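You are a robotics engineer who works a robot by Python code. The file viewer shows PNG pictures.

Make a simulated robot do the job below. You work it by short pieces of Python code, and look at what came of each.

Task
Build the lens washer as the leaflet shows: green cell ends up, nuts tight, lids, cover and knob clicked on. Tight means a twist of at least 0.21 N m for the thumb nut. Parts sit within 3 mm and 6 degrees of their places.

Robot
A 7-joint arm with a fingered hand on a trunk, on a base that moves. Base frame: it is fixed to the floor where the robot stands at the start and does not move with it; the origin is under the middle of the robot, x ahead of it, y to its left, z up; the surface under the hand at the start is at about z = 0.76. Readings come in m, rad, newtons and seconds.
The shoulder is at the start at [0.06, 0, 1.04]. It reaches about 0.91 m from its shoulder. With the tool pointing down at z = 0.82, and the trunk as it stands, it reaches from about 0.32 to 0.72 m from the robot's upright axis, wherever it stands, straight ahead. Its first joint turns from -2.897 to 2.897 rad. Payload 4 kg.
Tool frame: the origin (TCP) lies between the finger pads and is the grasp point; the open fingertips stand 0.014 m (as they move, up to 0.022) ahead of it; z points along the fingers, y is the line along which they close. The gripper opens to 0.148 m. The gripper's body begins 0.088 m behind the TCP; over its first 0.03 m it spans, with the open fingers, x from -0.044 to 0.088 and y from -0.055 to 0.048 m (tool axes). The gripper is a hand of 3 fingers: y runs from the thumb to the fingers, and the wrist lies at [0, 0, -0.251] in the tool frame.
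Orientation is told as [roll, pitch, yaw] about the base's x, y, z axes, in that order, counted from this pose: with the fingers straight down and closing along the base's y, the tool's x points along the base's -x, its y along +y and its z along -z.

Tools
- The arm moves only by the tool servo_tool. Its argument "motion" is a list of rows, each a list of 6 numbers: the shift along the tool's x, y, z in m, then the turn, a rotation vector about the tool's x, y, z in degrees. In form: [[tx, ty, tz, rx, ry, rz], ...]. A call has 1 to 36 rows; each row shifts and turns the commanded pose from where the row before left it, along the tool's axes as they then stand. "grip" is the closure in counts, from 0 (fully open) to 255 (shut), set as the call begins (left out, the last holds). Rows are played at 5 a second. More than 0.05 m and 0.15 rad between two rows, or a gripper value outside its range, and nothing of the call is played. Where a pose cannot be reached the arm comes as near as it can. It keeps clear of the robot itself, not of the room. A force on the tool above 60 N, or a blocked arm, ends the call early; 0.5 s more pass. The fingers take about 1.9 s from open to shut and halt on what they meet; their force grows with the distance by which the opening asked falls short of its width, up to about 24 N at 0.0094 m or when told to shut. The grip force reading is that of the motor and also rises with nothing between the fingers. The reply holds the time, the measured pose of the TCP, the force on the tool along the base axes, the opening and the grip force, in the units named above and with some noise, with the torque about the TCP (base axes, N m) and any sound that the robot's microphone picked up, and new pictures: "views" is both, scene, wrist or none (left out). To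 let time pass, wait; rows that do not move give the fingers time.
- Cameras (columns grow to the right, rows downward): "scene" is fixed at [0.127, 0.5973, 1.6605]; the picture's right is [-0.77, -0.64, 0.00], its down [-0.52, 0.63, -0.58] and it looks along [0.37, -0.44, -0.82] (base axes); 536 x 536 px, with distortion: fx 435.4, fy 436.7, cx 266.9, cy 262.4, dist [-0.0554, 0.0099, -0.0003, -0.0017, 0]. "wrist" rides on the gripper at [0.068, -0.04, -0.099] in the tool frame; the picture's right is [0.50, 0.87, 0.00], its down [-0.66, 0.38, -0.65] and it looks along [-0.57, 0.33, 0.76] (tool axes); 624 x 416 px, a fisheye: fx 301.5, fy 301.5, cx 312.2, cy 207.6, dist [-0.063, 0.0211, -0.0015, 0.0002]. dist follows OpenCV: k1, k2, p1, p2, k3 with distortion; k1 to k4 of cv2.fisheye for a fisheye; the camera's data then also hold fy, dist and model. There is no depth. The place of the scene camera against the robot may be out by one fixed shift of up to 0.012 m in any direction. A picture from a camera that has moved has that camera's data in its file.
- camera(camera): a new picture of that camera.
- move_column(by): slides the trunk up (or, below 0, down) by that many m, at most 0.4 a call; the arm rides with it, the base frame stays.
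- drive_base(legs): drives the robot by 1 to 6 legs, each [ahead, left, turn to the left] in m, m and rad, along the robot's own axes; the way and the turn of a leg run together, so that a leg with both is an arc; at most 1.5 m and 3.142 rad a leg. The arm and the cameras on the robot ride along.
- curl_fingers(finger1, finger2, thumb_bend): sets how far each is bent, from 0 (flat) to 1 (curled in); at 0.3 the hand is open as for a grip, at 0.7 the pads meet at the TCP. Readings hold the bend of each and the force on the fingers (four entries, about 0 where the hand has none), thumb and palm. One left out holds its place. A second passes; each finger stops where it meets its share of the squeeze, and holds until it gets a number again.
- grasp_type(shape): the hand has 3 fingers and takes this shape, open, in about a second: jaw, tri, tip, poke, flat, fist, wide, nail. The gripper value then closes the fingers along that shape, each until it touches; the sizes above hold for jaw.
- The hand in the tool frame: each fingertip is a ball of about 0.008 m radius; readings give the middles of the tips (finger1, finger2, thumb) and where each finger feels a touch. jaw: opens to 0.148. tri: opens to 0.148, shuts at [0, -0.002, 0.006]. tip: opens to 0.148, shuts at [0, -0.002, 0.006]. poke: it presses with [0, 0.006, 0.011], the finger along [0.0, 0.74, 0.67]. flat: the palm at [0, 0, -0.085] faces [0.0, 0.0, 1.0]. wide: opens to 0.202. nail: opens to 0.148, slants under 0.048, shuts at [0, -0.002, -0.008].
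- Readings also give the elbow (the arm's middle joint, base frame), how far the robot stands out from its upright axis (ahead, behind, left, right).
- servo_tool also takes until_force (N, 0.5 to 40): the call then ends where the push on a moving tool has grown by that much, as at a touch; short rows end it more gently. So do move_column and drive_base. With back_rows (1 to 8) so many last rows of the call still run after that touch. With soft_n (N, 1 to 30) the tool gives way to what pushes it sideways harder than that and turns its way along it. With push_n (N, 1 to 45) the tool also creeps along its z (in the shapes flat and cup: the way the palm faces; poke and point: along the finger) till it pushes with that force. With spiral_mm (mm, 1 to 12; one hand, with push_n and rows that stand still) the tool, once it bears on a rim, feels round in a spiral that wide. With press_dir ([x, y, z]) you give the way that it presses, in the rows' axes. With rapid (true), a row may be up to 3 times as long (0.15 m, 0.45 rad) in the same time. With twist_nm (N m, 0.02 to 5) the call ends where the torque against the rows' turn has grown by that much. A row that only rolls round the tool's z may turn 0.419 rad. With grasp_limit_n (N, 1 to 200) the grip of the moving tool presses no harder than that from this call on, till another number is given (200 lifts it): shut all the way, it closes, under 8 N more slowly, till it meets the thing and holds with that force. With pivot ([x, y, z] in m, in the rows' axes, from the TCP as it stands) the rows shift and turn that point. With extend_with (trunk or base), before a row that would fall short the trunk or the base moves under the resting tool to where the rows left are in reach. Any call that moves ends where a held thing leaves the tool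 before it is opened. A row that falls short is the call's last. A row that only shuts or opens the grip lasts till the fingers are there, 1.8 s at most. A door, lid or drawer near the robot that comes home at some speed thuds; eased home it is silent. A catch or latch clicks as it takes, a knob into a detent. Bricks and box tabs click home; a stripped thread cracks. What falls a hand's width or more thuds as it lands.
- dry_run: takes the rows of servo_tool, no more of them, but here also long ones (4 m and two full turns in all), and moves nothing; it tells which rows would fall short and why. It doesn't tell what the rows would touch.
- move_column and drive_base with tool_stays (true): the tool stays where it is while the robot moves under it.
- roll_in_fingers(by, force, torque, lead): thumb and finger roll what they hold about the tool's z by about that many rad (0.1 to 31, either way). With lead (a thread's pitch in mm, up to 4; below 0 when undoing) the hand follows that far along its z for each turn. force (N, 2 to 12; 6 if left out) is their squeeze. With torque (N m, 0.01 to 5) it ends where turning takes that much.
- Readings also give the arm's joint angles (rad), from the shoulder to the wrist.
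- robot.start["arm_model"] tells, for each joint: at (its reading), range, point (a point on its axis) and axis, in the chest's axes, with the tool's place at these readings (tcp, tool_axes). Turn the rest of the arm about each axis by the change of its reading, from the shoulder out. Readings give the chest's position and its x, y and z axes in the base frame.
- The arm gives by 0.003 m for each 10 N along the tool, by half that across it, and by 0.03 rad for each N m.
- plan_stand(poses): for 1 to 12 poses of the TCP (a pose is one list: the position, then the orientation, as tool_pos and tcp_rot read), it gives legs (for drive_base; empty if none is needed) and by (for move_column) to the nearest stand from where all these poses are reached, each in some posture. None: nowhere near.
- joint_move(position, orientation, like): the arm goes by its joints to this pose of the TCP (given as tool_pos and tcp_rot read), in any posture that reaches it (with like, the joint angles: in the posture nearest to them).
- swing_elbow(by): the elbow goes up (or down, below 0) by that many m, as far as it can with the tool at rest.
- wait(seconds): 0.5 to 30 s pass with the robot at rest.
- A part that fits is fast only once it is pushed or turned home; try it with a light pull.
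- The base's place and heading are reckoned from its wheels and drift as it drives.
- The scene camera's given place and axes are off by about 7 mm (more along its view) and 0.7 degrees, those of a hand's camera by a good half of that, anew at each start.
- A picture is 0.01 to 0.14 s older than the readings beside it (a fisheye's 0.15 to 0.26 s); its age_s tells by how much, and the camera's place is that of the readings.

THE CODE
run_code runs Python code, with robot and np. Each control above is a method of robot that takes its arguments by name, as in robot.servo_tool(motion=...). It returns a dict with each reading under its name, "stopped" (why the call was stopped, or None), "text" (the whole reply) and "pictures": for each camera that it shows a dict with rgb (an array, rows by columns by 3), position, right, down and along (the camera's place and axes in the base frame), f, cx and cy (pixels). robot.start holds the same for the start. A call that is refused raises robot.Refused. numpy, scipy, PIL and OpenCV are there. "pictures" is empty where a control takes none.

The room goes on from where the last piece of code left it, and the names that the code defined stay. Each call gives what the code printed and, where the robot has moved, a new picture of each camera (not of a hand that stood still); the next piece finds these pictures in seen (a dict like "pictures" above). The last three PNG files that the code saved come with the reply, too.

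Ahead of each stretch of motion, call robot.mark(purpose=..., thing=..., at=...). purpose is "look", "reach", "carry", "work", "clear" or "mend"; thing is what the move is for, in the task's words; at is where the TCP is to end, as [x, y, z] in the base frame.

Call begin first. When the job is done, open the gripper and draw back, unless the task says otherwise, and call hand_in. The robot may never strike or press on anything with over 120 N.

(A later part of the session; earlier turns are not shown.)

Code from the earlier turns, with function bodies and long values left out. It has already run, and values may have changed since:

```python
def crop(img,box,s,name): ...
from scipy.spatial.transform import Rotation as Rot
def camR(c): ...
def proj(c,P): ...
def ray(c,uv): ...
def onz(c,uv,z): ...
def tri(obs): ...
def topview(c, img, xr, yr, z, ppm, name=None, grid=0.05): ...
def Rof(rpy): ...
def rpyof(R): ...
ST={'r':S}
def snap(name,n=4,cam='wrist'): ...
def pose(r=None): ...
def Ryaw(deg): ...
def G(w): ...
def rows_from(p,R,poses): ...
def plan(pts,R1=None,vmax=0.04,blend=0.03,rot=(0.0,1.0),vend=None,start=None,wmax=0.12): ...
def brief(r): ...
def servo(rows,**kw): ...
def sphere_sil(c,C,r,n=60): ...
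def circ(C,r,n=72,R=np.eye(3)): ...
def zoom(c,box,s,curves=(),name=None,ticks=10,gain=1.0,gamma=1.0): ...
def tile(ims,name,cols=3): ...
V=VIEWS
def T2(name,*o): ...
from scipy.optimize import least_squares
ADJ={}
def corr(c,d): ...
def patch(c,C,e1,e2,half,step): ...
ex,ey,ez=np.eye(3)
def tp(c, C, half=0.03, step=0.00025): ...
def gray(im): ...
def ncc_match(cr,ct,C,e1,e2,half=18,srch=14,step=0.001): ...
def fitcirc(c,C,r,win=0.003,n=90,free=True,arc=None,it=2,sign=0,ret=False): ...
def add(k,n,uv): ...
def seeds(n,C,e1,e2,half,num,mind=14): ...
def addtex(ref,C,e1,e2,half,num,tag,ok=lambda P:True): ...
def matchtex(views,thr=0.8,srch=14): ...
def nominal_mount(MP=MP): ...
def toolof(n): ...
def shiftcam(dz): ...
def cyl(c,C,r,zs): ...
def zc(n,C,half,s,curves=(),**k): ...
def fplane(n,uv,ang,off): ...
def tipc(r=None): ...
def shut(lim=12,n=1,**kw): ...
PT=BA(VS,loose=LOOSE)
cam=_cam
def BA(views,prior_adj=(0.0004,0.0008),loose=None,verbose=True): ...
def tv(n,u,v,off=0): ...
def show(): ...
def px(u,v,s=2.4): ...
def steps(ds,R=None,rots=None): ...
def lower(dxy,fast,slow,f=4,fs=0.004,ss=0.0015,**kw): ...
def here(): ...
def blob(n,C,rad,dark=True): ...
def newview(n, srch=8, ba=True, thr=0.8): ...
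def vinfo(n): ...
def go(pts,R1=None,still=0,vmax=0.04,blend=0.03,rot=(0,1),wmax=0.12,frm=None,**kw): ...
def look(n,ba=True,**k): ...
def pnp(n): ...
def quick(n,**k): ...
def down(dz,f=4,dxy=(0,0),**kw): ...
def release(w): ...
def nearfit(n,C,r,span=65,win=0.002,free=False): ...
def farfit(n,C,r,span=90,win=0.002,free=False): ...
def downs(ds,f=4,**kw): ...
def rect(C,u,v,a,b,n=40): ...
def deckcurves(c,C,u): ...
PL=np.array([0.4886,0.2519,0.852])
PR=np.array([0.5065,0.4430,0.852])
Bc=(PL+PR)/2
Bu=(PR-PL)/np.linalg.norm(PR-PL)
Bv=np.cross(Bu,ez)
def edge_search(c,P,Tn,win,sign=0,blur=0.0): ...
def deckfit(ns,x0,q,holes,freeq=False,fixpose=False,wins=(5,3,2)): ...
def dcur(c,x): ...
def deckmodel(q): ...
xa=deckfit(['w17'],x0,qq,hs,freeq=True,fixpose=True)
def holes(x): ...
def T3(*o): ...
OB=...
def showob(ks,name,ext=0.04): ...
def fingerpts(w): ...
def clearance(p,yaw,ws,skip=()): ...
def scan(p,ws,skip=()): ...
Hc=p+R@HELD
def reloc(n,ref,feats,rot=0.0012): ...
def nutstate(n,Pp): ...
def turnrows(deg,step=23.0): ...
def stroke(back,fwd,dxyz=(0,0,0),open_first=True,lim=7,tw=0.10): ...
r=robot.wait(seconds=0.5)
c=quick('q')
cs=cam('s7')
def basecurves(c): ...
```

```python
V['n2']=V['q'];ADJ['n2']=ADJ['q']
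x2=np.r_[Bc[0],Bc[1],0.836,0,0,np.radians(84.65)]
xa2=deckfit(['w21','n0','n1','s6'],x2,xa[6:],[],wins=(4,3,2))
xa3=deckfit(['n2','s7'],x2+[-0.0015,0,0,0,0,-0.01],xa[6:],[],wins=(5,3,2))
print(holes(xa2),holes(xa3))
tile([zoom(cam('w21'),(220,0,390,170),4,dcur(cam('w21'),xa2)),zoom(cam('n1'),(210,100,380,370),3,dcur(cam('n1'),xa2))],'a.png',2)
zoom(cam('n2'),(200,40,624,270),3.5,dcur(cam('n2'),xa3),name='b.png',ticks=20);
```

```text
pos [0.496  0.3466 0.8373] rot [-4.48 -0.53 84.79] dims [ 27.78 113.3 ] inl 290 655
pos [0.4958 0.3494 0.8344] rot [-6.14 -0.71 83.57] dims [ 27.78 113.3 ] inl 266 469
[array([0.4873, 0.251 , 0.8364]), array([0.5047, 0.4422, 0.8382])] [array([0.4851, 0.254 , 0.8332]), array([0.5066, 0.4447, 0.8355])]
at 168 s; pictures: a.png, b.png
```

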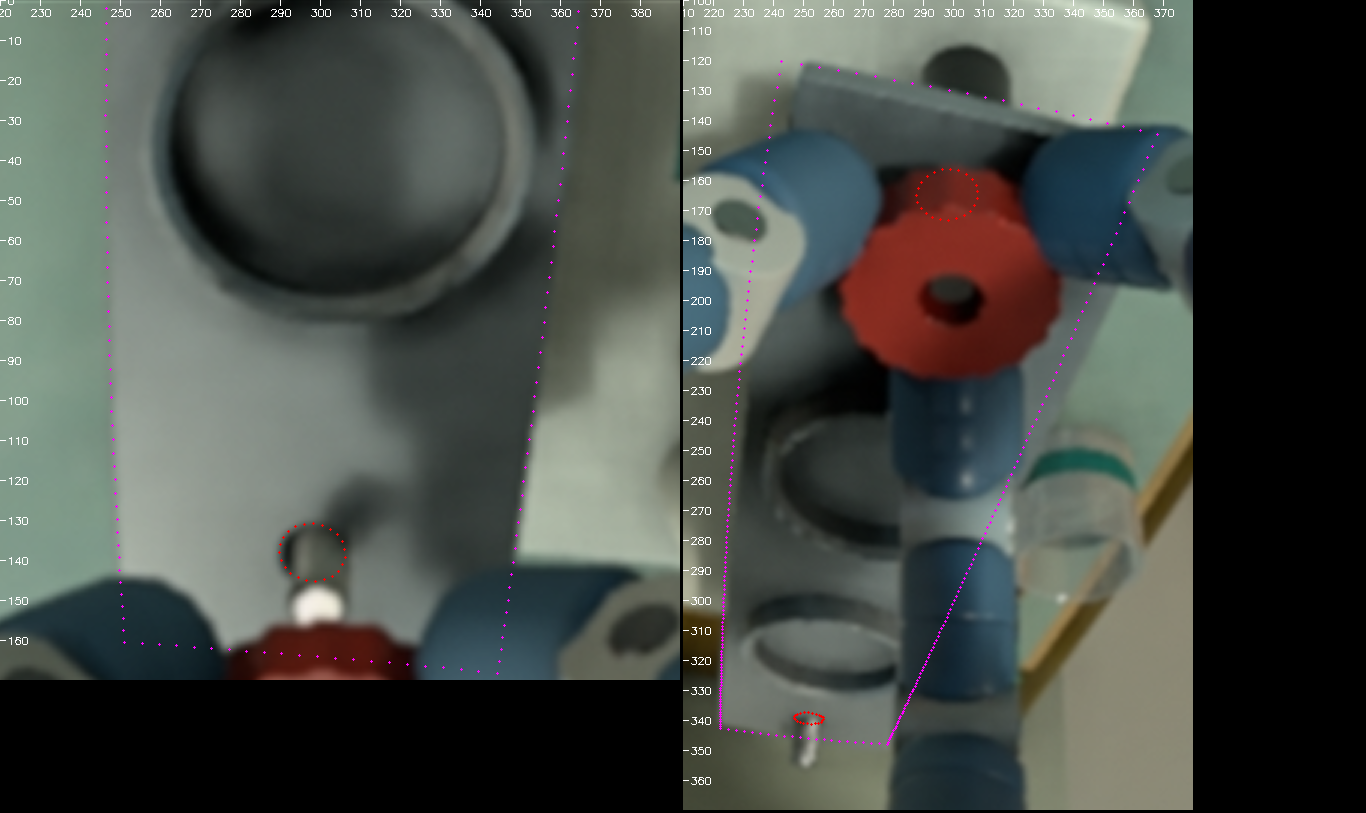

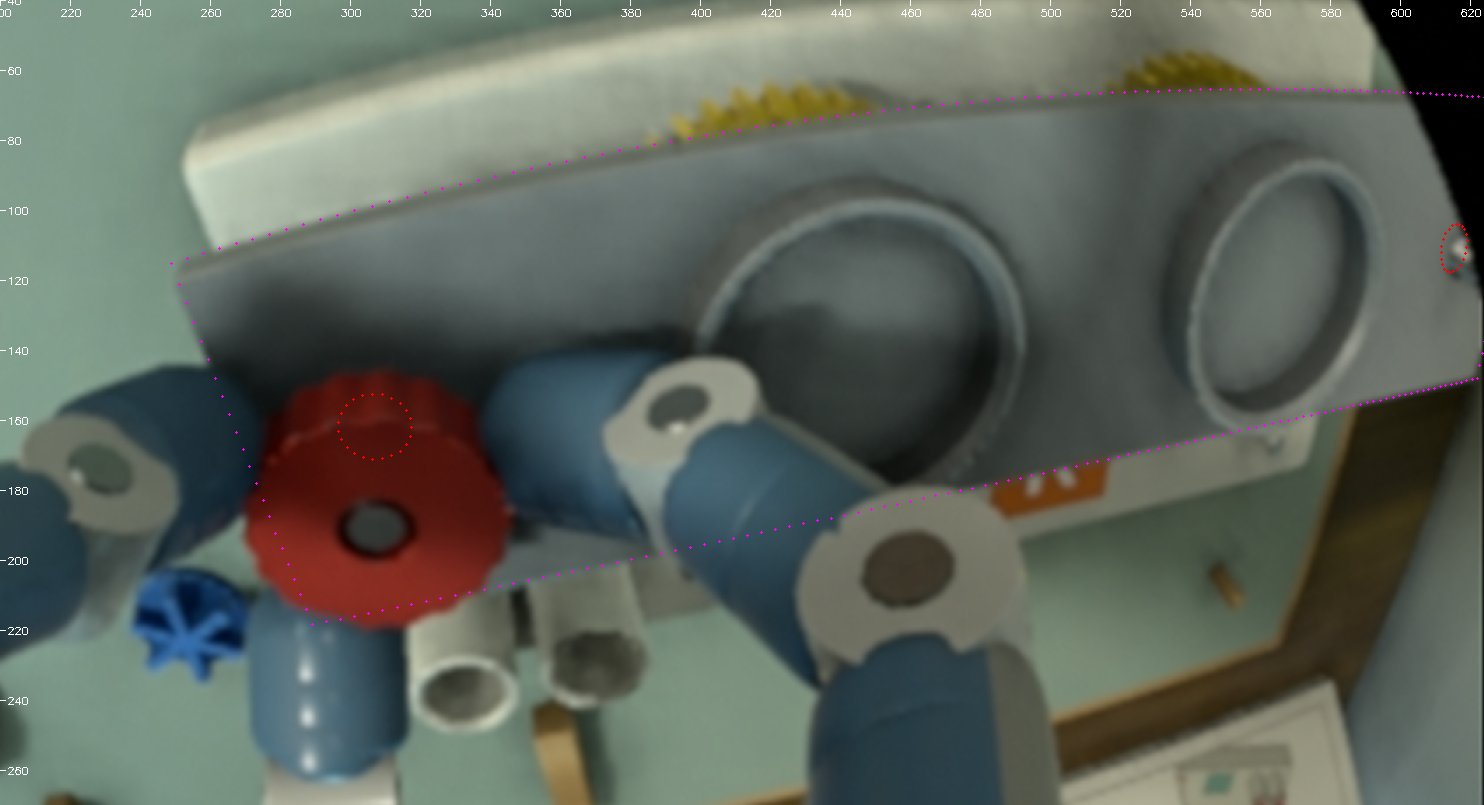

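```python
robot.mark(purpose='mend',thing='grip on the first thumb nut',at=[0.486,0.253,0.855])
p,R=toolof('n2');N=onz(cam('n2'),(307.3,191.0),0.8527)[0];print(N,p)
release(0.036)
r=go([[N[0],N[1],0.8555]],Ryaw(-52.2),still=2,frm='n2')
c=quick('q');p,R=toolof('q');print(r['fingertips'],tipc())
def nutfit(n,z):
    c=cam(n);p,R=toolof(n);C=np.array([p[0],p[1],z])
    C,rr,inl=farfit(n,C,0.0143,110,0.004,free=True);return C,rr,inl
C,rr,inl=nutfit('q',0.8527);print(C,rr,inl,(C-p)*1000)
zoom(c,(220,90,390,250),6,cyl(c,C,0.0145,[C[2],C[2]-0.0095])+cyl(c,C,0.0042,[C[2]]),name='a.png');
```

```text
[0.4861 0.2539 0.8527] [0.489  0.2498 0.8524]
t=169.1 p [0.4874 0.2488 0.8522] rpy [ -0.06  -0.11 -51.85] F [0.5, -0.4, 1.5] T [0.06, 0.02, 0.02] w 0.0352 ff 0.0 stop: None
   > mean force: [0.46, -0.23, 1.72]
   > touch: [[0.0253, 0.0122, 0.0152], -, -]
   > joints allow a turn about the tool's z of: [4.363, -3.491]
t=170.2 p [0.4858 0.2539 0.8542] rpy [ -0.06  -0.23 -51.85] F [-0.2, -0.1, 0.0] T [0.02, 0.0, 0.01] w 0.0354 ff 0.0 stop: None
   > mean force: [0.2, -0.31, -0.22]
   > joints allow a turn about the tool's z of: [4.363, -3.491]
{'q': 78}
q 74 med 0.08 >1: ['L7'] TCP [0.4869 0.2543 0.8546] [ -0.02  -0.07 -51.81] -read [1.1 0.4 0.4]
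[[0.0234, 0.0147, 0.006], [-0.021, 0.0088, 0.0047], [-0.0001, -0.0247, 0.0066]] (array([0.0027, 0.0003, 0.0058]), np.float64(0.02518568368608641))
[0.4865 0.2539 0.8527] 0.014832160520885651 0.775 [-0.3905 -0.3611 -1.9418]
at 170 s; pictures: scene, wrist, a.png
```

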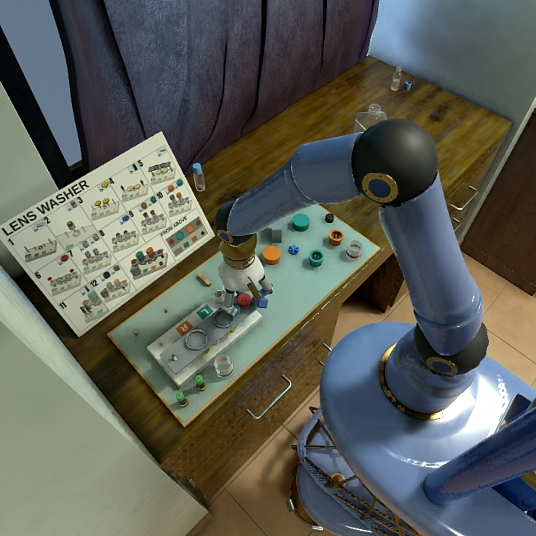

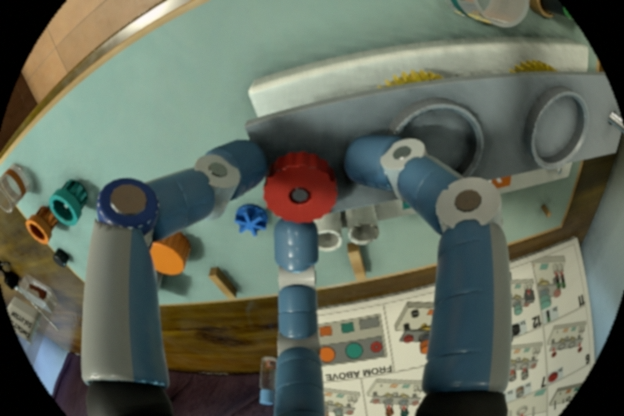

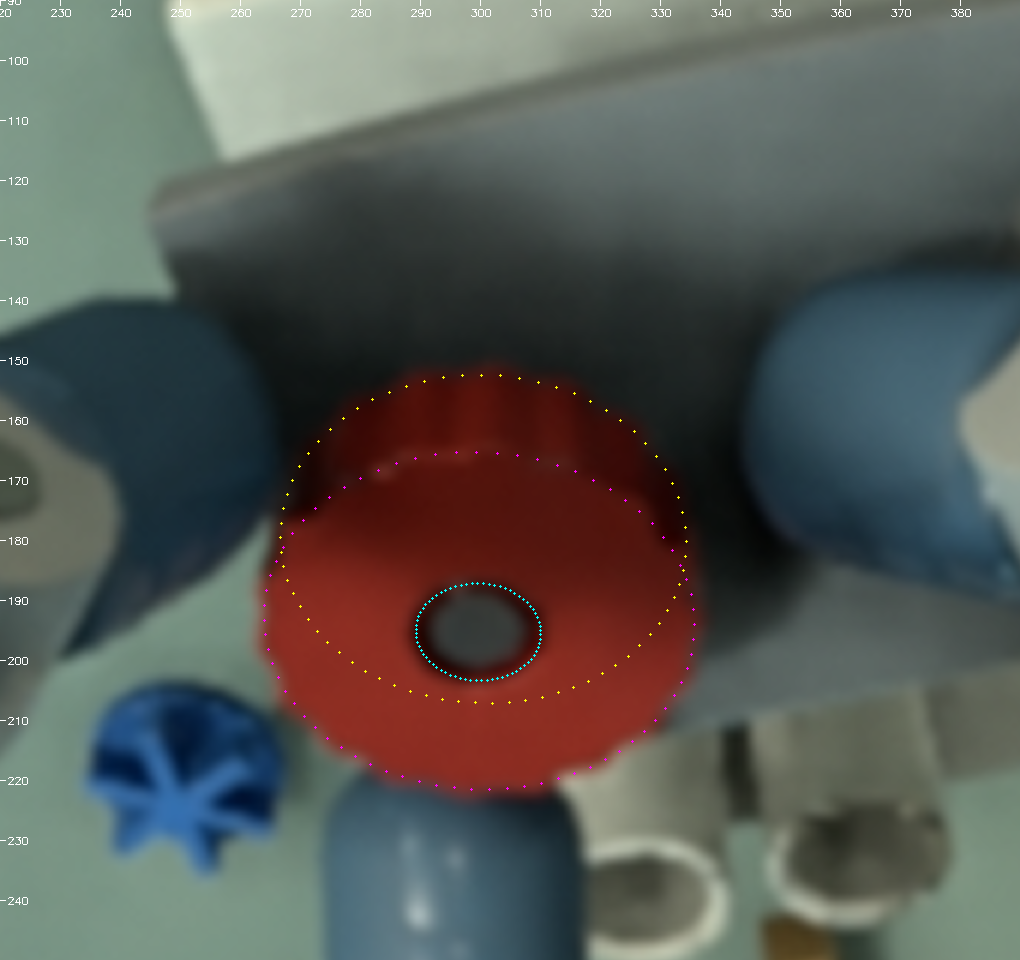

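```python
robot.mark(purpose='work',thing='first thumb nut',at=[0.486,0.254,0.854])
r=shut(12,n=2)
r=servo([[0,0,0,0,0,8.0]]*17+[[0]*6]*2,twist_nm=0.12);print(r['fingertips'],r['finger forces'])
c=quick('q');zoom(c,(220,90,390,250),6,name='a.png');
```

```text
t=171.3 p [0.4858 0.2537 0.8538] rpy [ -0.06  -0.23 -51.85] F [-0.8, -0.3, -0.2] T [0.02, 0.01, 0.01] w 0.0263 ff 8.5 stop: None
   > mean force: [-0.1, -0.19, 0.42]
   > touch: [[0.0129, 0.0077, 0.0059], [-0.0127, 0.0057, 0.005], [0.0016, -0.0154, 0.0052]]
   > joints allow a turn about the tool's z of: [4.363, -3.491]
[[0.0179, 0.0099, 0.0057], [-0.0157, 0.0101, 0.0051], [-0.0002, -0.0208, 0.0049]] [8.1, 7.5, 0.1, 0.1, 8.0, 0.1] (array([ 0.001 , -0.0008,  0.0052]), np.float64(0.01999547371463387))
t=175.6 p [0.4849 0.2534 0.8542] rpy [  0.23   0.   172.12] F [-1.7, -0.5, -0.1] T [0.0, 0.0, 0.03] w 0.025 ff 8.5 stop: None
   > mean force: [-1.9, -0.61, 0.04]
   > touch: [[0.0119, 0.0085, 0.0064], [-0.0126, 0.0069, 0.0069], [-0.001, -0.015, 0.0056]]
   > joints allow a turn about the tool's z of: [2.094, -5.934]
[[0.0167, 0.0111, 0.0067], [-0.0179, 0.0098, 0.0062], [-0.0006, -0.0198, 0.0059]] [7.5, 7.6, 0.0, 0.1, 7.1, 0.0]
{'q': 0}
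q 0 med 0.00 >1: [] TCP [0.486  0.2542 0.8544] [  0.28  -0.   172.14] -read [1.1 0.8 0.2]
at 176 s; pictures: scene, wrist, a.png
```

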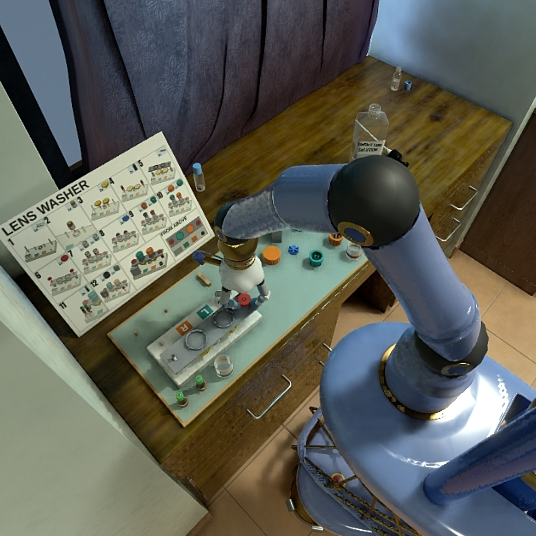

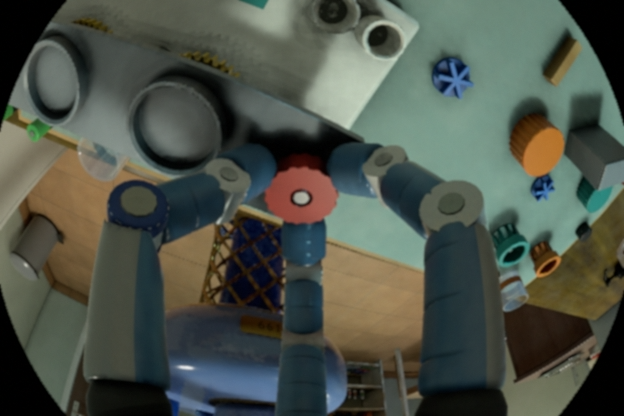

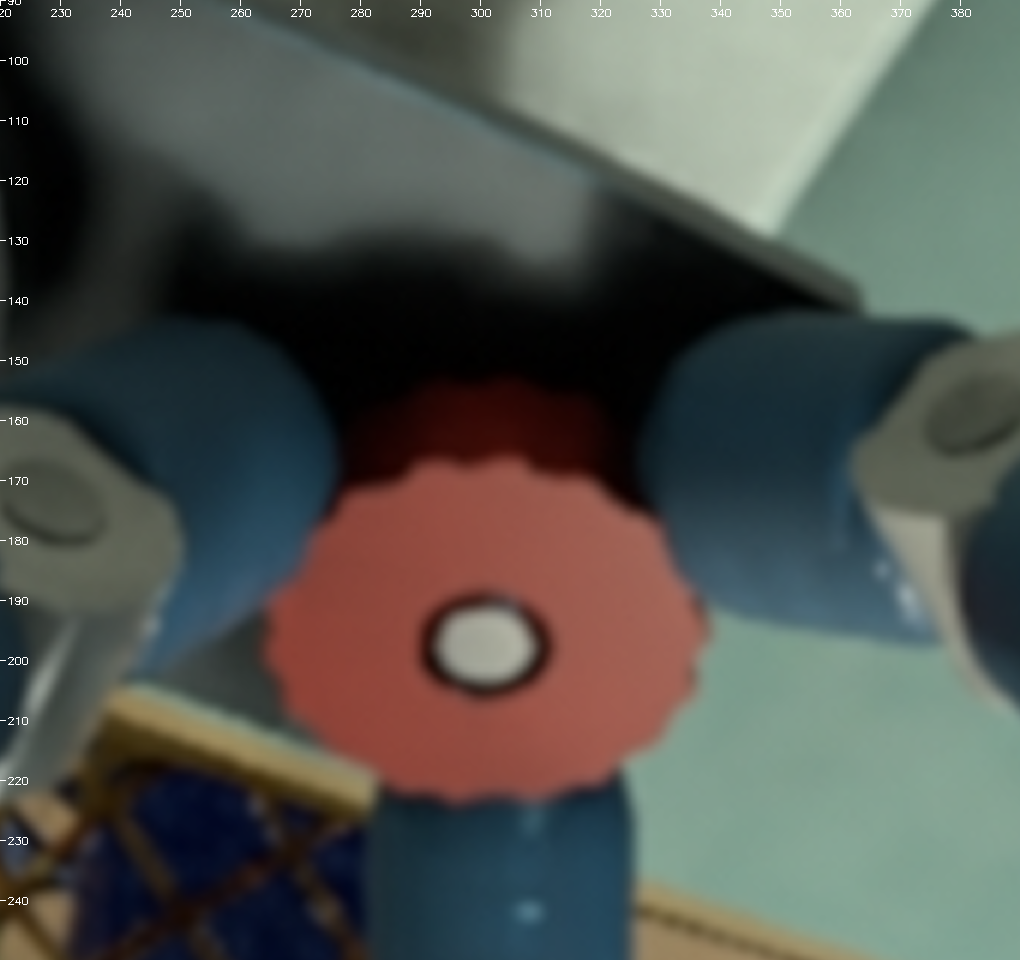

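```python
def nutrel(n,z):
    C,rr,inl=nutfit(n,z);p,R=toolof(n);return C-p,rr,inl
def stroke2(back,fwd,znut,ztcp,tw=0.10,lim=12,step=16.0,open_first=True):
    if open_first: release(0.034)
    servo(turnrows(-back)+[[0]*6]*2)
    c=quick('q');p,R=toolof('q');d,rr,inl=nutrel('q',znut);print('nut rel',d*1000,rr,inl)
    e=np.array([d[0],d[1],ztcp-p[2]])
    if inl>0.4 and (np.hypot(*e[:2])>0.0008 or abs(e[2])>0.0008) and np.linalg.norm(e)<0.004: servo(steps([e]))
    shut(lim,n=2)
    r=servo(turnrows(fwd,step)+[[0]*6]*2,twist_nm=tw);print(r['fingertips'],r['finger forces']);return r
r=stroke2(235,240,0.8524,0.8542)
c=quick('q');zoom(c,(220,90,390,250),6,name='a.png');
```

```text
t=176.7 p [0.485  0.2534 0.855 ] rpy [  0.23   0.   172.23] F [0.8, -0.4, 0.7] T [-0.02, 0.03, 0.01] w 0.0326 ff 0.1 stop: None
   > mean force: [-0.6, -0.23, -0.68]
   > joints allow a turn about the tool's z of: [2.094, -5.934]
t=179.6 p [0.4854 0.2519 0.8551] rpy [ 0.    0.29 47.44] F [-0.5, 0.8, 0.0] T [-0.03, 0.0, -0.01] w 0.033 ff 0.0 stop: None
   > mean force: [0.32, 0.66, -0.02]
   > joints allow a turn about the tool's z of: [6.109, -1.745]
{'q': 24}
q 24 med 0.20 >1: ['tR'] TCP [0.4874 0.2509 0.8552] [ 0.01  0.34 47.28] -read [ 2.  -1.   0.1]
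nut rel [-0.9896  1.4233 -2.7788] 0.014833134294240219 0.95
t=180.1 p [0.4839 0.2545 0.8521] rpy [-0.17  0.23 47.15] F [-0.3, 0.0, -0.5] T [0.01, -0.03, -0.03] w 0.033 ff 0.1 stop: None
   > joints allow a turn about the tool's z of: [6.109, -1.745]
t=181.8 p [0.4841 0.2543 0.852 ] rpy [ 0.06  0.46 47.27] F [-0.2, -1.0, 0.2] T [-0.03, 0.0, 0.03] w 0.0253 ff 11.7 stop: None
   > mean force: [0.26, -0.29, 0.26]
   > touch: [[0.0124, 0.0079, 0.0057], [-0.012, 0.0069, 0.0061], [0.0001, -0.0154, 0.0062]]
   > joints allow a turn about the tool's z of: [6.109, -1.745]
[[0.0175, 0.0097, 0.0055], [-0.0164, 0.0103, 0.0058], [0.0006, -0.02, 0.0065]] [10.3, 10.0, 0.0, 0.0, 11.1, 0.1] (array([ 0.0004, -0.0002,  0.0059]), np.float64(0.019790876996479054))
t=185.4 p [0.4841 0.2542 0.852 ] rpy [  0.    -0.29 166.85] F [-0.3, -1.1, -2.2] T [-0.03, -0.02, 0.03] w 0.0243 ff 12.2 stop: None
   > mean force: [-1.24, -2.6, -2.34]
   > touch: [[0.0117, 0.0091, 0.0061], [-0.0126, 0.0071, 0.0059], [0.0012, -0.0153, 0.0055]]
   > joints allow a turn about the tool's z of: [1.92, -5.934]
[[0.0168, 0.0109, 0.0061], [-0.0163, 0.0113, 0.0055], [-0.0004, -0.0195, 0.0062]] [11.2, 10.7, 0.0, 0.1, 10.2, 0.0]
{'q': 0}
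q 0 med 0.00 >1: [] TCP [0.485  0.255  0.8521] [ -0.01  -0.15 166.95] -read [0.9 0.8 0.1]
at 185 s; pictures: scene, wrist, a.png
```

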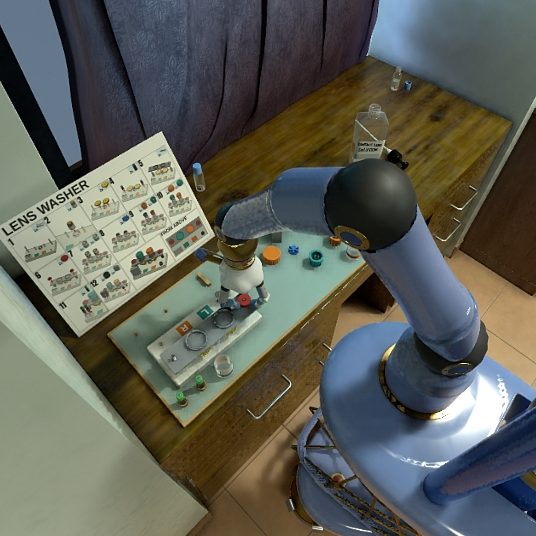

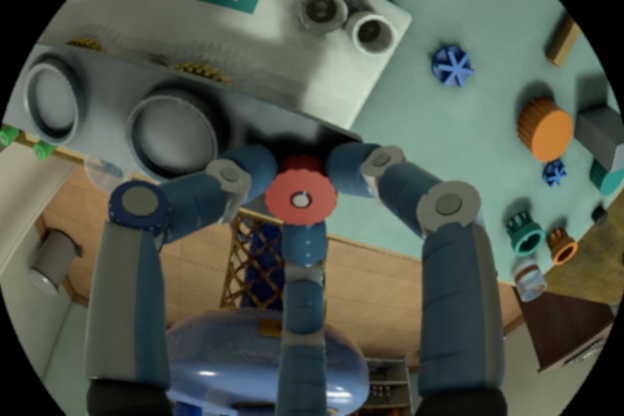

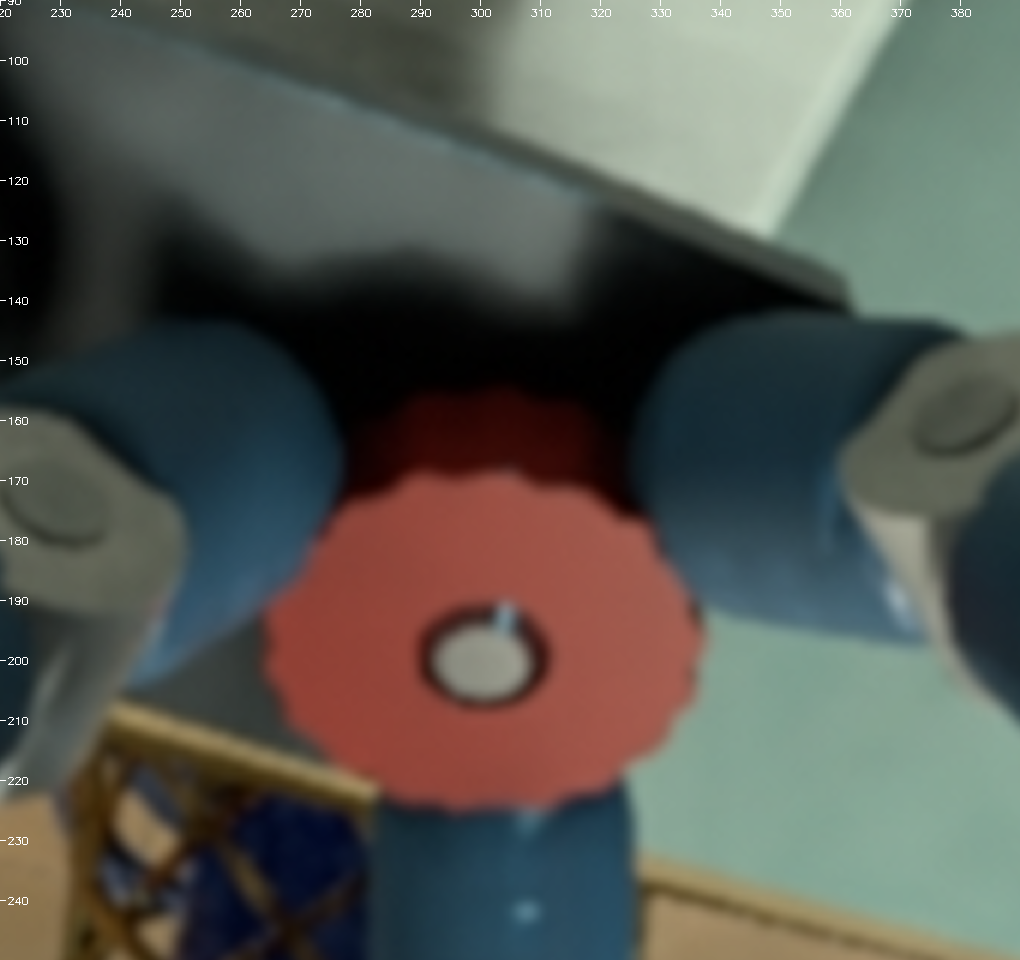

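```python
def stroke3(back,fwd,znut,up=0.0,tw=0.10,lim=12,step=12.0,lead=0.0):
    release(0.034)
    rows=turnrows(-back)
    if up: rows=[[0,0,-up,0,0,-6.0]]+turnrows(-back+6)
    servo(rows+[[0]*6]*2)
    c=quick('q');p,R=toolof('q');d,rr,inl=nutrel('q',znut);print('nut rel',d*1000,rr,inl)
    if inl>0.4 and 0.0018<np.hypot(*d[:2])<0.004: servo(steps([[d[0]*0.6,d[1]*0.6,0]]))
    shut(lim,n=2)
    r=servo(turnrows(fwd,step)+[[0]*6]*2,twist_nm=tw);print(r['fingertips'],r['finger forces']);return r
r=stroke3(240,240,0.8518,up=0.001)
r=robot.wait(seconds=0.5) if r['stopped'] else r;ST['r']=r;brief(r)
c=quick('q');zoom(c,(220,90,390,250),6,name='a.png');
```

```text
t=186.7 p [0.4842 0.2535 0.8548] rpy [  0.    -0.17 167.13] F [0.0, 0.4, -0.8] T [-0.01, 0.01, 0.02] w 0.034 ff 0.0 stop: None
   > mean force: [-0.46, -0.51, -2.2]
   > joints allow a turn about the tool's z of: [1.92, -5.934]
t=189.8 p [0.4838 0.253  0.855 ] rpy [-0.17  0.06 47.27] F [-0.8, -0.8, 0.2] T [-0.01, 0.0, 0.02] w 0.034 ff 0.1 stop: None
   > mean force: [0.06, -0.14, 0.11]
   > joints allow a turn about the tool's z of: [6.109, -1.745]
{'q': 23}
q 23 med 0.18 >1: [] TCP [0.4851 0.2523 0.8555] [-0.11  0.05 47.11] -read [ 1.3 -0.7  0.5]
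nut rel [-0.2184  0.4868 -3.6936] 0.01472734183138459 0.875
t=190.9 p [0.4839 0.2528 0.8546] rpy [-0.06  0.17 47.15] F [-0.3, 0.3, 0.3] T [0.02, -0.01, 0.04] w 0.0261 ff 9.1 stop: None
   > mean force: [-0.01, -0.12, -0.08]
   > touch: [[0.0129, 0.0081, 0.0063], [-0.0126, 0.0074, 0.0047], [0.0014, -0.0135, 0.0047]]
   > joints allow a turn about the tool's z of: [6.109, -1.745]
[[0.018, 0.0096, 0.0066], [-0.0174, 0.0103, 0.0051], [0.0001, -0.0197, 0.0048]] [7.3, 7.0, 0.1, 0.0, 7.5, 0.0] (array([0.0001, 0.0004, 0.0055]), np.float64(0.02011080340562996))
t=194.6 p [0.4846 0.2547 0.8542] rpy [  -0.17   -0.29 -116.02] F [0.3, -0.4, 0.1] T [0.01, 0.03, 0.11] w 0.0257 ff 12.0 stop: stopped in row 15: the torque grew by the amount asked; the commanded pose is now the measured one
   > touch: [[0.0112, 0.0051, 0.0045], [-0.0135, 0.0079, 0.005], [-0.0003, -0.0143, 0.0045]]
   > joints allow a turn about the tool's z of: [3.316, -4.538]
   > stopped in row 15: the torque grew by the amount asked; the commanded pose is now the measured one
[[0.0171, 0.008, 0.0057], [-0.0187, 0.011, 0.006], [0.0001, -0.0197, 0.0048]] [9.7, 12.2, 0.1, 0.0, 10.9, 0.0]
t=195.1 p [0.4845 0.2547 0.8542] rpy [  -0.23   -0.29 -116.02] F [-0.3, 0.0, 0.3] T [-0.02, 0.01, 0.21] w 0.0257 ff 11.7 stop: None
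   > mean force: [0.95, -0.05, 0.23]
   > touch: [[0.0118, 0.0064, 0.0045], [-0.014, 0.0078, 0.0051], [-0.0001, -0.0145, 0.0047]]
{'q': 15}
q 15 med 0.08 >1: [] TCP [0.4852 0.2557 0.8543] [  -0.09   -0.36 -115.93] -read [0.7 1.  0.1]
at 195 s; pictures: scene, wrist, a.png
```

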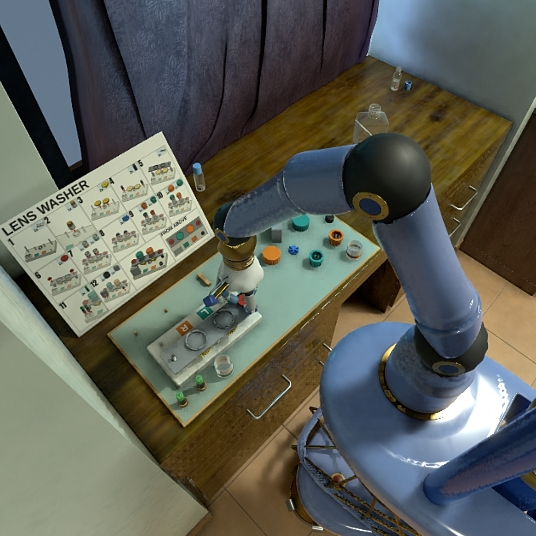

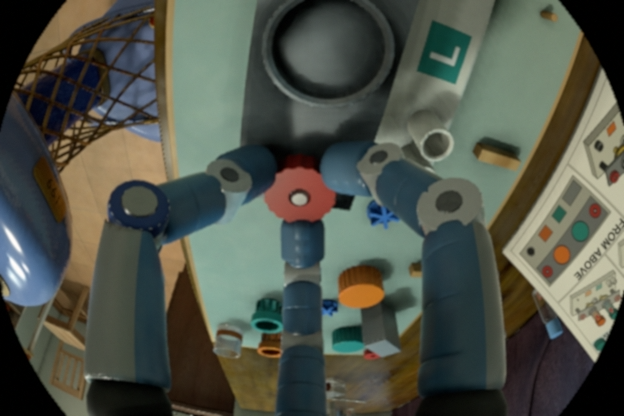

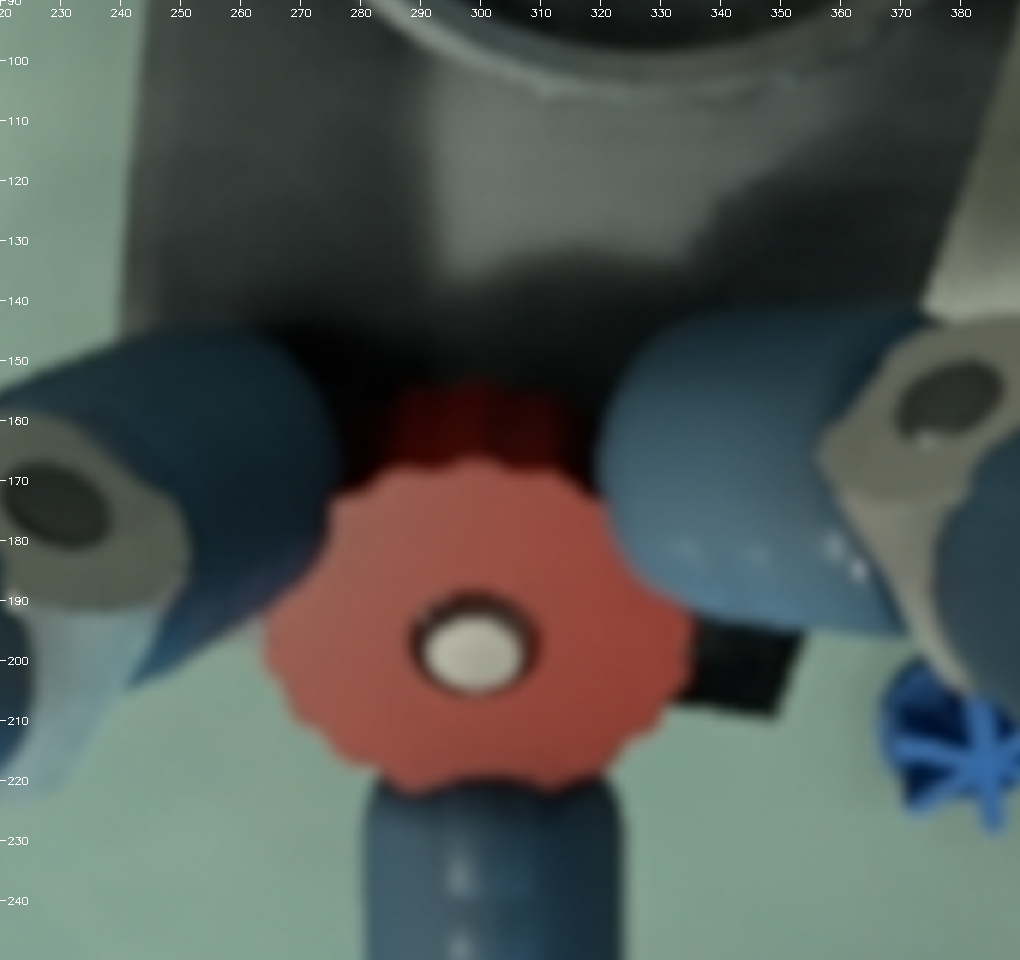

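```python
V['n3']=V['q'];ADJ['n3']=ADJ['q']
r=servo([[0]*6]*2,grasp_limit_n=18);print(r['finger forces'])
r=servo([[0,0,0,0,0,2.0]]*15+[[0]*6]*2,twist_nm=0.14);print(r['fingertips'],r['finger forces'])
r=robot.wait(seconds=0.5);ST['r']=r;brief(r)
c=quick('q');tile([zoom(cam(n),(200,0,500,260),2.5) for n in('n3','q')],'a.png',2)
```

```text
t=195.7 p [0.4844 0.2547 0.8541] rpy [  -0.23   -0.29 -115.91] F [0.0, -0.6, 0.1] T [0.0, 0.02, 0.2] w 0.0258 ff 18.6 stop: None
   > mean force: [0.63, 0.5, -0.01]
   > touch: [[0.013, 0.0068, 0.0054], [-0.0144, 0.0068, 0.0054], [0.0002, -0.0149, 0.0044]]
   > joints allow a turn about the tool's z of: [3.316, -4.538]
[13.8, 16.6, 0.0, 0.1, 16.1, 0.0]
t=200.5 p [0.4842 0.2544 0.8541] rpy [  -0.11   -0.4  -138.2 ] F [-1.1, -1.0, 0.1] T [0.02, -0.02, 0.3] w 0.0257 ff 17.6 stop: stopped in row 12: the torque grew by the amount asked; the commanded pose is now the measured one
   > touch: [[0.012, 0.0076, 0.0057], [-0.0148, 0.0077, 0.0041], [0.0004, -0.014, 0.0044]]
   > joints allow a turn about the tool's z of: [2.967, -5.061]
   > stopped in row 12: the torque grew by the amount asked; the commanded pose is now the measured one
[[0.0165, 0.0086, 0.0055], [-0.0178, 0.01, 0.0052], [0.0002, -0.0189, 0.0043]] [14.3, 17.6, 0.0, 0.0, 15.9, 0.0]
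t=201.0 p [0.4842 0.2544 0.8541] rpy [  -0.11   -0.4  -138.2 ] F [-0.6, -0.6, 0.6] T [0.03, -0.01, 0.28] w 0.0257 ff 18.0 stop: None
   > mean force: [-1.27, -0.79, 0.2]
   > touch: [[0.0118, 0.0079, 0.0054], [-0.0138, 0.0079, 0.0051], [0.0001, -0.0132, 0.0052]]
{'q': 8}
q 8 med 0.18 >1: [] TCP [0.4849 0.2554 0.8544] [  -0.17   -0.52 -138.05] -read [0.7 1.  0.3]
at 201 s; pictures: scene, wrist, a.png
```

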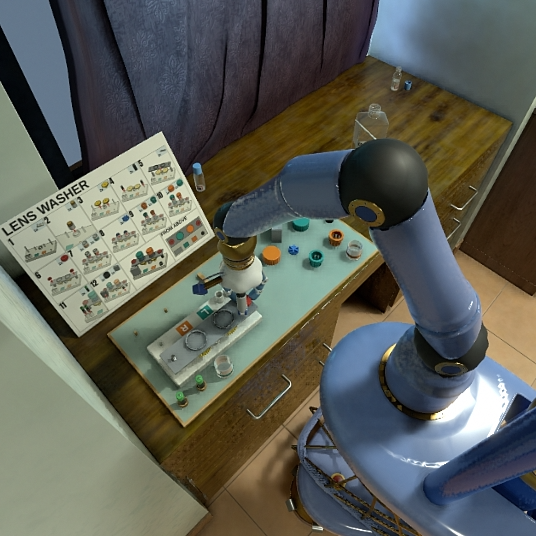

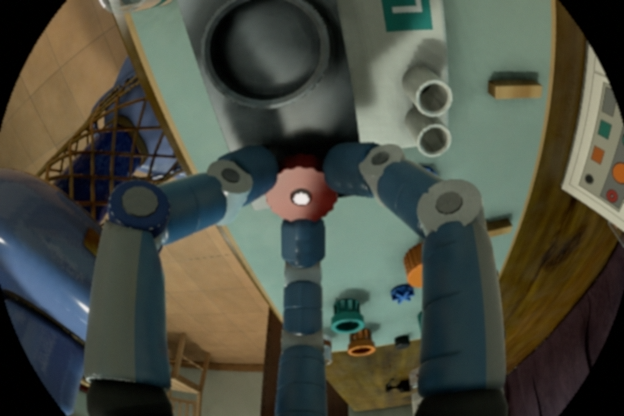

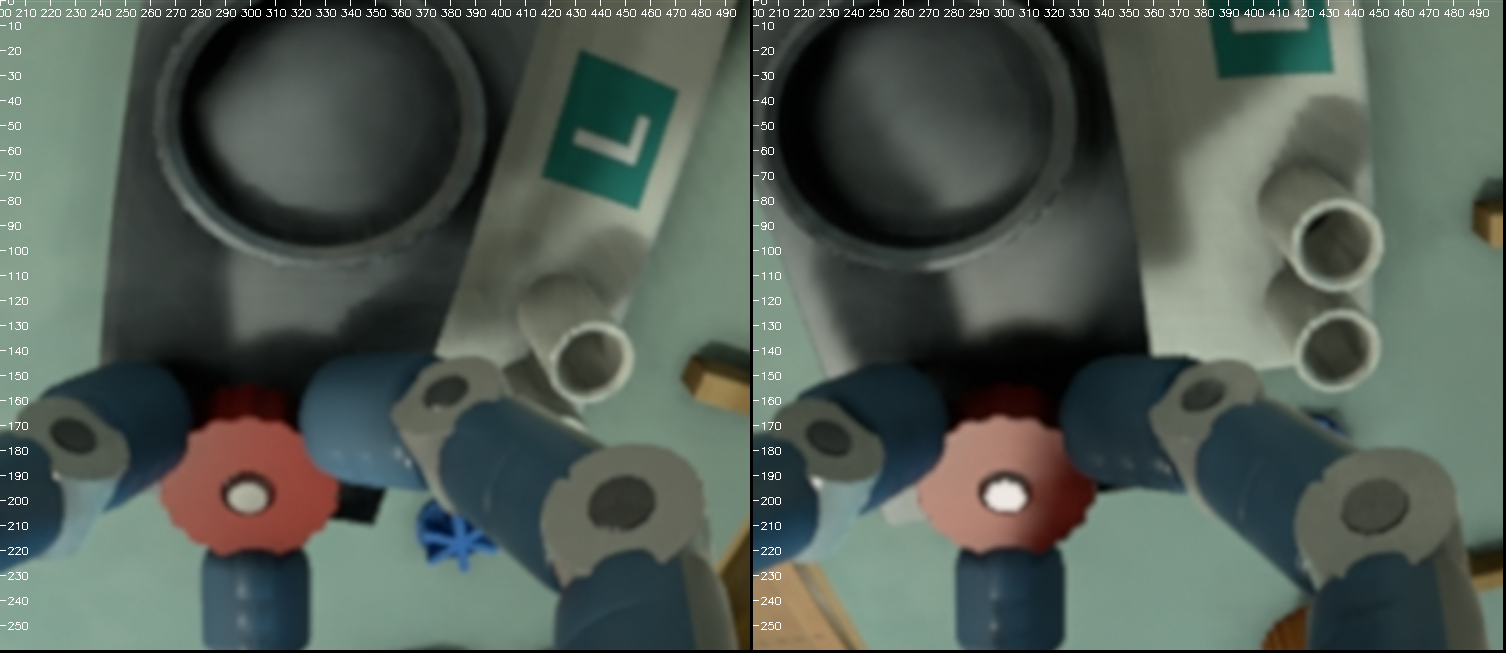

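```python
V['n4']=V['q'];ADJ['n4']=ADJ['q']
robot.mark(purpose='clear',thing='first thumb nut',at=[0.485,0.255,0.885])
release(0.038)
del OB['nut1']
g=PT['nut2'].copy();p,R=toolof('q')
robot.mark(purpose='reach',thing='second thumb nut',at=[g[0],g[1],0.786])
r=go([[p[0],p[1],0.90],[g[0],g[1],0.885],[g[0],g[1],0.797]],Ryaw(-105),grip=G(0.042),still=2,blend=0.035,rot=(0.15,0.75),vmax=0.045,frm='q')
c=quick('q');p,R=toolof('q');C=onz(c,blob('q',g,0.004),g[2])[0];d=C-p;print('rel',d*1000,tipc(),r['fingertips'])
s=snap('s8',6,'scene');ADJ['s8']=ADJ['s0']
zoom(c,(160,60,460,300),3,cyl(c,C,0.0148,[g[2],g[2]-0.010]),name='a.png',ticks=20);
tile([zoom(cam(n),(140,275,275,395),5.5,basecurves(cs)) for n in('s6','s8')],'b.png',2)
```

```text
t=202.2 p [0.4844 0.2546 0.8538] rpy [  -0.17   -0.4  -138.6 ] F [-0.6, -0.3, -0.3] T [0.02, 0.01, 0.02] w 0.0371 ff 0.1 stop: None
   > mean force: [-0.6, -0.62, 0.65]
   > joints allow a turn about the tool's z of: [2.967, -5.061]
t=205.9 p [ 0.6077 -0.1156  0.7959] rpy [  -0.06    0.11 -105.65] F [0.4, -0.9, -0.7] T [0.03, 0.01, 0.03] w 0.0427 ff 0.0 stop: None
   > mean force: [-0.04, -0.55, -0.59]
   > joints allow a turn about the tool's z of: [3.84, -3.142]
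{'q': 5}
q 3 med 0.12 >1: [] TCP [ 0.608  -0.1144  0.7968] [  -0.17   -0.01 -105.84] -read [0.3 1.2 0.9]
rel [  2.8513  -0.4247 -12.748 ] (array([-0.0005, -0.0004,  0.0056]), np.float64(0.028659444464229834)) [[0.0246, 0.0134, 0.0055], [-0.0253, 0.0139, 0.0057], [0.0002, -0.0291, 0.0057]]
at 206 s; pictures: scene, wrist, a.png, b.png
```

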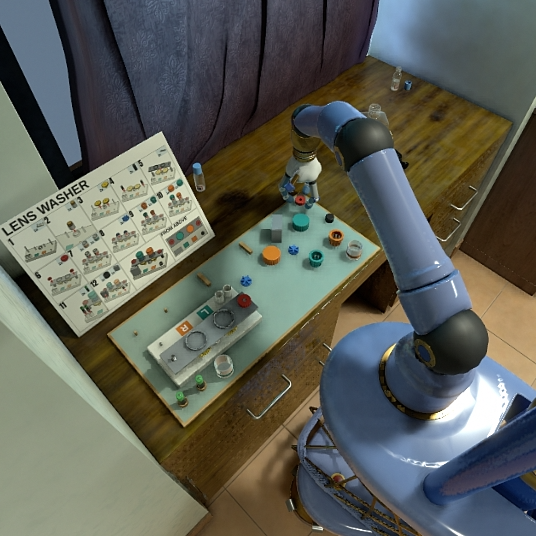

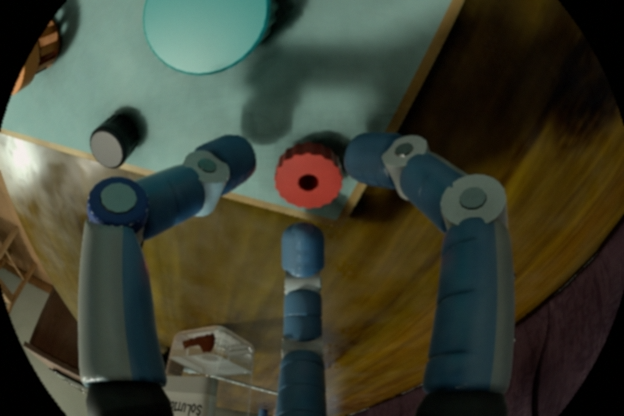

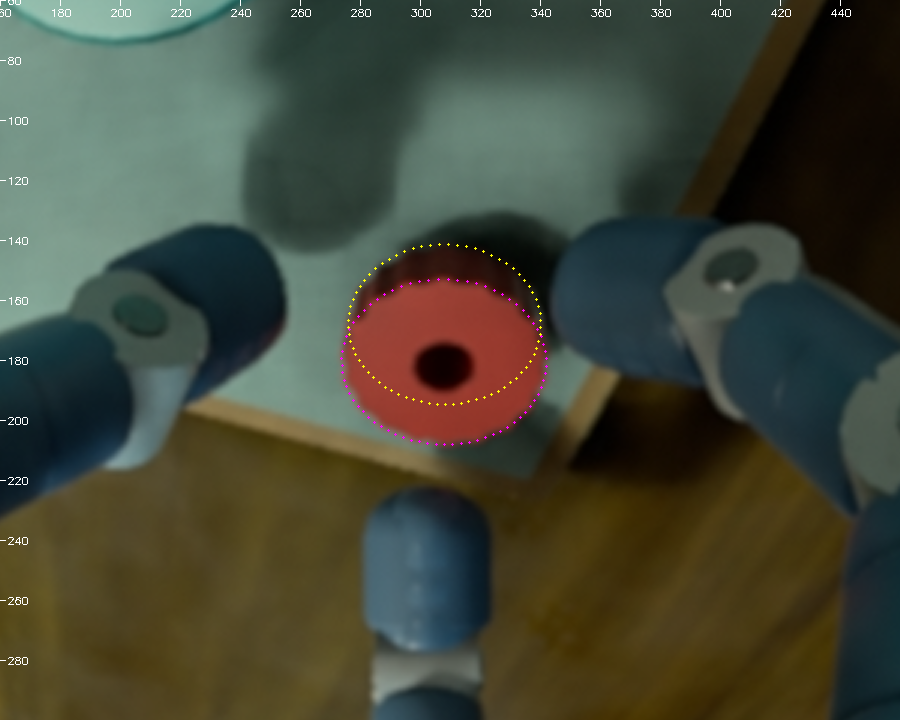

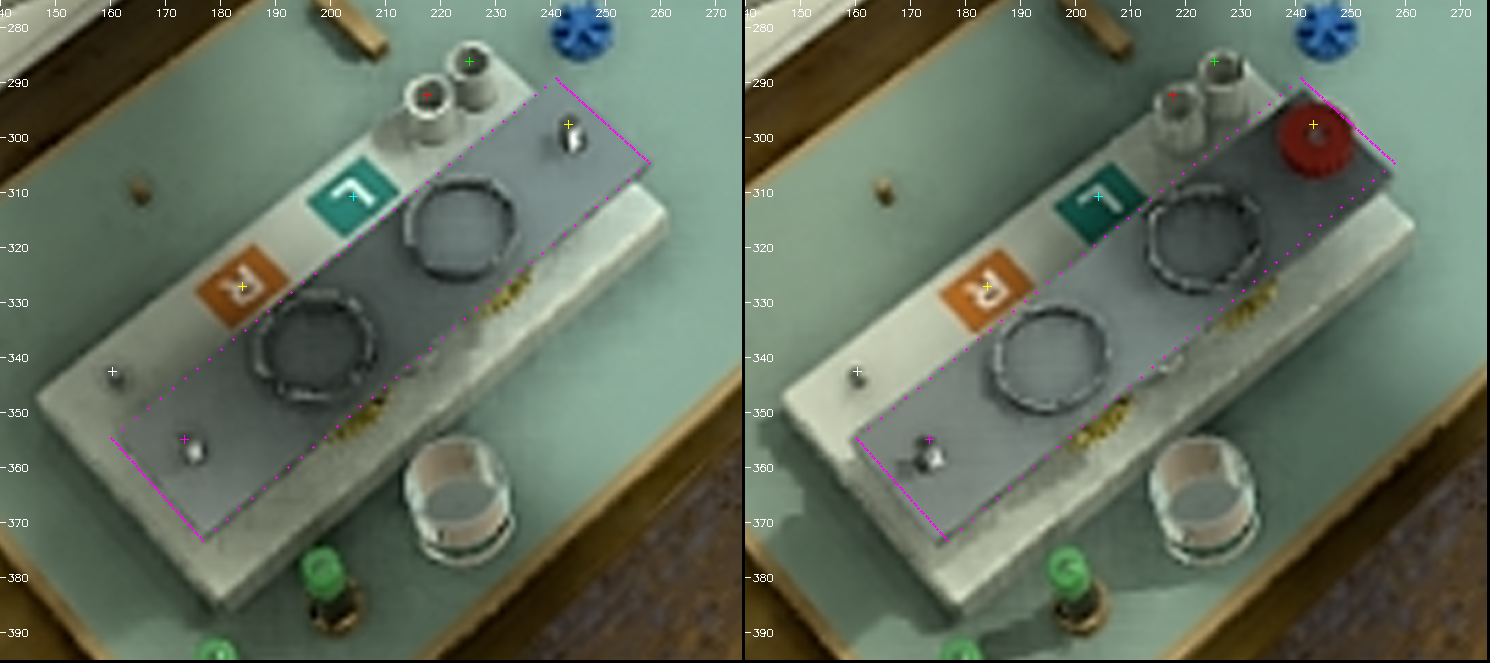

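```python
def baseshift(n,ref,pts,step=0.001,half=16):
    A=[];B=[]
    for P in pts:
        m=ncc_match(cam(ref),cam(n),P,ex,ey,half=half,srch=10,step=step)
        if m and m[1]>0.7: A.append(P[:2]);B.append(onz(cam(n),m[0],P[2])[0][:2])
    A=np.array(A);B=np.array(B);c0=Bc[:2]
    f=lambda x:((A-c0)@np.array([[np.cos(x[2]),np.sin(x[2])],[-np.sin(x[2]),np.cos(x[2])]])+c0+x[:2]-B).ravel()*1000
    o=least_squares(f,[0,0,0],loss='cauchy',f_scale=0.3);print('shift',o.x[:2]*1000,np.degrees(o.x[2]),'res',o.fun.round(1));return o.x
def mv(P,x):
    P=np.array(P,float);Rz=Rot.from_euler('z',x[2]).as_matrix();c0=np.r_[Bc[:2],0];return Rz@(P-c0)+c0+np.r_[x[:2],0]
corners=[np.array([0.526,0.345,0.792])+a*0.115*Bu+b*0.058*Bv for a,b in((1,1),(1,-1),(-1,-1))]
BP=[PT['labR'],PT['labL'],PT['tubeA'],PT['tubeB']]+corners
BS=baseshift('s8','s6',BP);PR2=mv(PR,BS);PL2=mv(PL,BS);print(PR2,PL2)
r=downs([[d[0]*0.85,d[1],-0.003],[0,0,-0.004],[0,0,-0.0034]],f=3)
r=shut(10)
c=quick('q');p,R=toolof('q');C=onz(c,blob('q',g,0.004),g[2])[0];HELD=R.T@(C-p);print('held',HELD*1000)
assert 0.022<r['gripper_width']<0.032
robot.mark(purpose='carry',thing='second thumb nut',at=[PR2[0],PR2[1],0.858])
r=go([[p[0],p[1],0.89],[PR2[0],PR2[1],0.925],[PR2[0],PR2[1],0.897]],Ryaw(10),still=2,blend=0.035,rot=(0.15,0.85),frm='q',vmax=0.045)
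c=look('w22');p,R=toolof('w22');print(r['fingertips'],tipc());Hc=p+R@HELD
zoom(c,(220,70,390,250),6,cyl(c,Hc,0.0148,[Hc[2],Hc[2]-0.010])+cyl(c,PR2,0.0036,[0.8527,0.837])+cyl(c,Hc,0.0042,[Hc[2]]),name='a.png');print(Hc,onz(c,blob('w22',Hc,0.004),Hc[2]))
```

```text
shift [-2.3142  2.6909] -1.4910902202503127 res [-0.2 -0.5 -0.3 -0.5  0.6 -2.1  0.6 -0.   0.5  0.1 -0.1  0.2  0.   0.1]
[0.5067 0.4454 0.852 ] [0.4838 0.2549 0.852 ]
t=207.0 p [ 0.6103 -0.1173  0.7858] rpy [  -0.06    0.11 -105.65] F [-0.2, 0.6, -0.1] T [-0.03, -0.02, 0.0] w 0.0427 ff 0.1 stop: None
   > joints allow a turn about the tool's z of: [3.84, -3.142]
here [ 0.6112 -0.1164  0.7857] [[0.0246, 0.0134, 0.0055], [-0.0253, 0.0139, 0.0057], [0.0002, -0.0291, 0.0057]]
t=208.4 p [ 0.6102 -0.1174  0.7859] rpy [  -0.06    0.11 -105.65] F [-0.1, 0.0, 0.5] T [0.0, -0.04, -0.01] w 0.0264 ff 7.7 stop: None
   > mean force: [-0.06, -0.17, 0.02]
   > touch: [[0.0124, 0.0093, 0.0046], [-0.013, 0.006, 0.0039], [0.0011, -0.0139, 0.0057]]
   > joints allow a turn about the tool's z of: [3.84, -3.142]
[[0.0178, 0.0111, 0.0057], [-0.0181, 0.0099, 0.0049], [0.0, -0.0203, 0.0064]] [6.2, 6.1, 0.0, 0.2, 6.2, 0.1] (array([0.0002, 0.0003, 0.0057]), np.float64(0.020638564998302546))
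{'q': 6}
q 4 med 0.16 >1: [] TCP [ 0.6103 -0.1158  0.7866] [  -0.08    0.06 -105.78] -read [0.1 1.6 0.7]
held [0.2261 0.4389 2.5536]
Traceback (most recent call last):
  File "code77", line 20, in <module>
    r=go([[p[0],p[1],0.89],[PR2[0],PR2[1],0.925],[PR2[0],PR2[1],0.897]],Ryaw(10),still=2,blend=0.035,rot=(0.15,0.85),frm='q',vmax=0.045)
  File "code28", line 4, in go
    return servo(rows,**kw)
  File "code6", line 36, in servo
    r=robot.servo_tool(motion=rows,**kw);ST['r']=r;LOG.append({k:v for k,v in r.items() if k!='pictures'});brief(r);return r
Refused: the rows must be a list of 1 to 36 entries
at 208 s; pictures: scene, wrist
```

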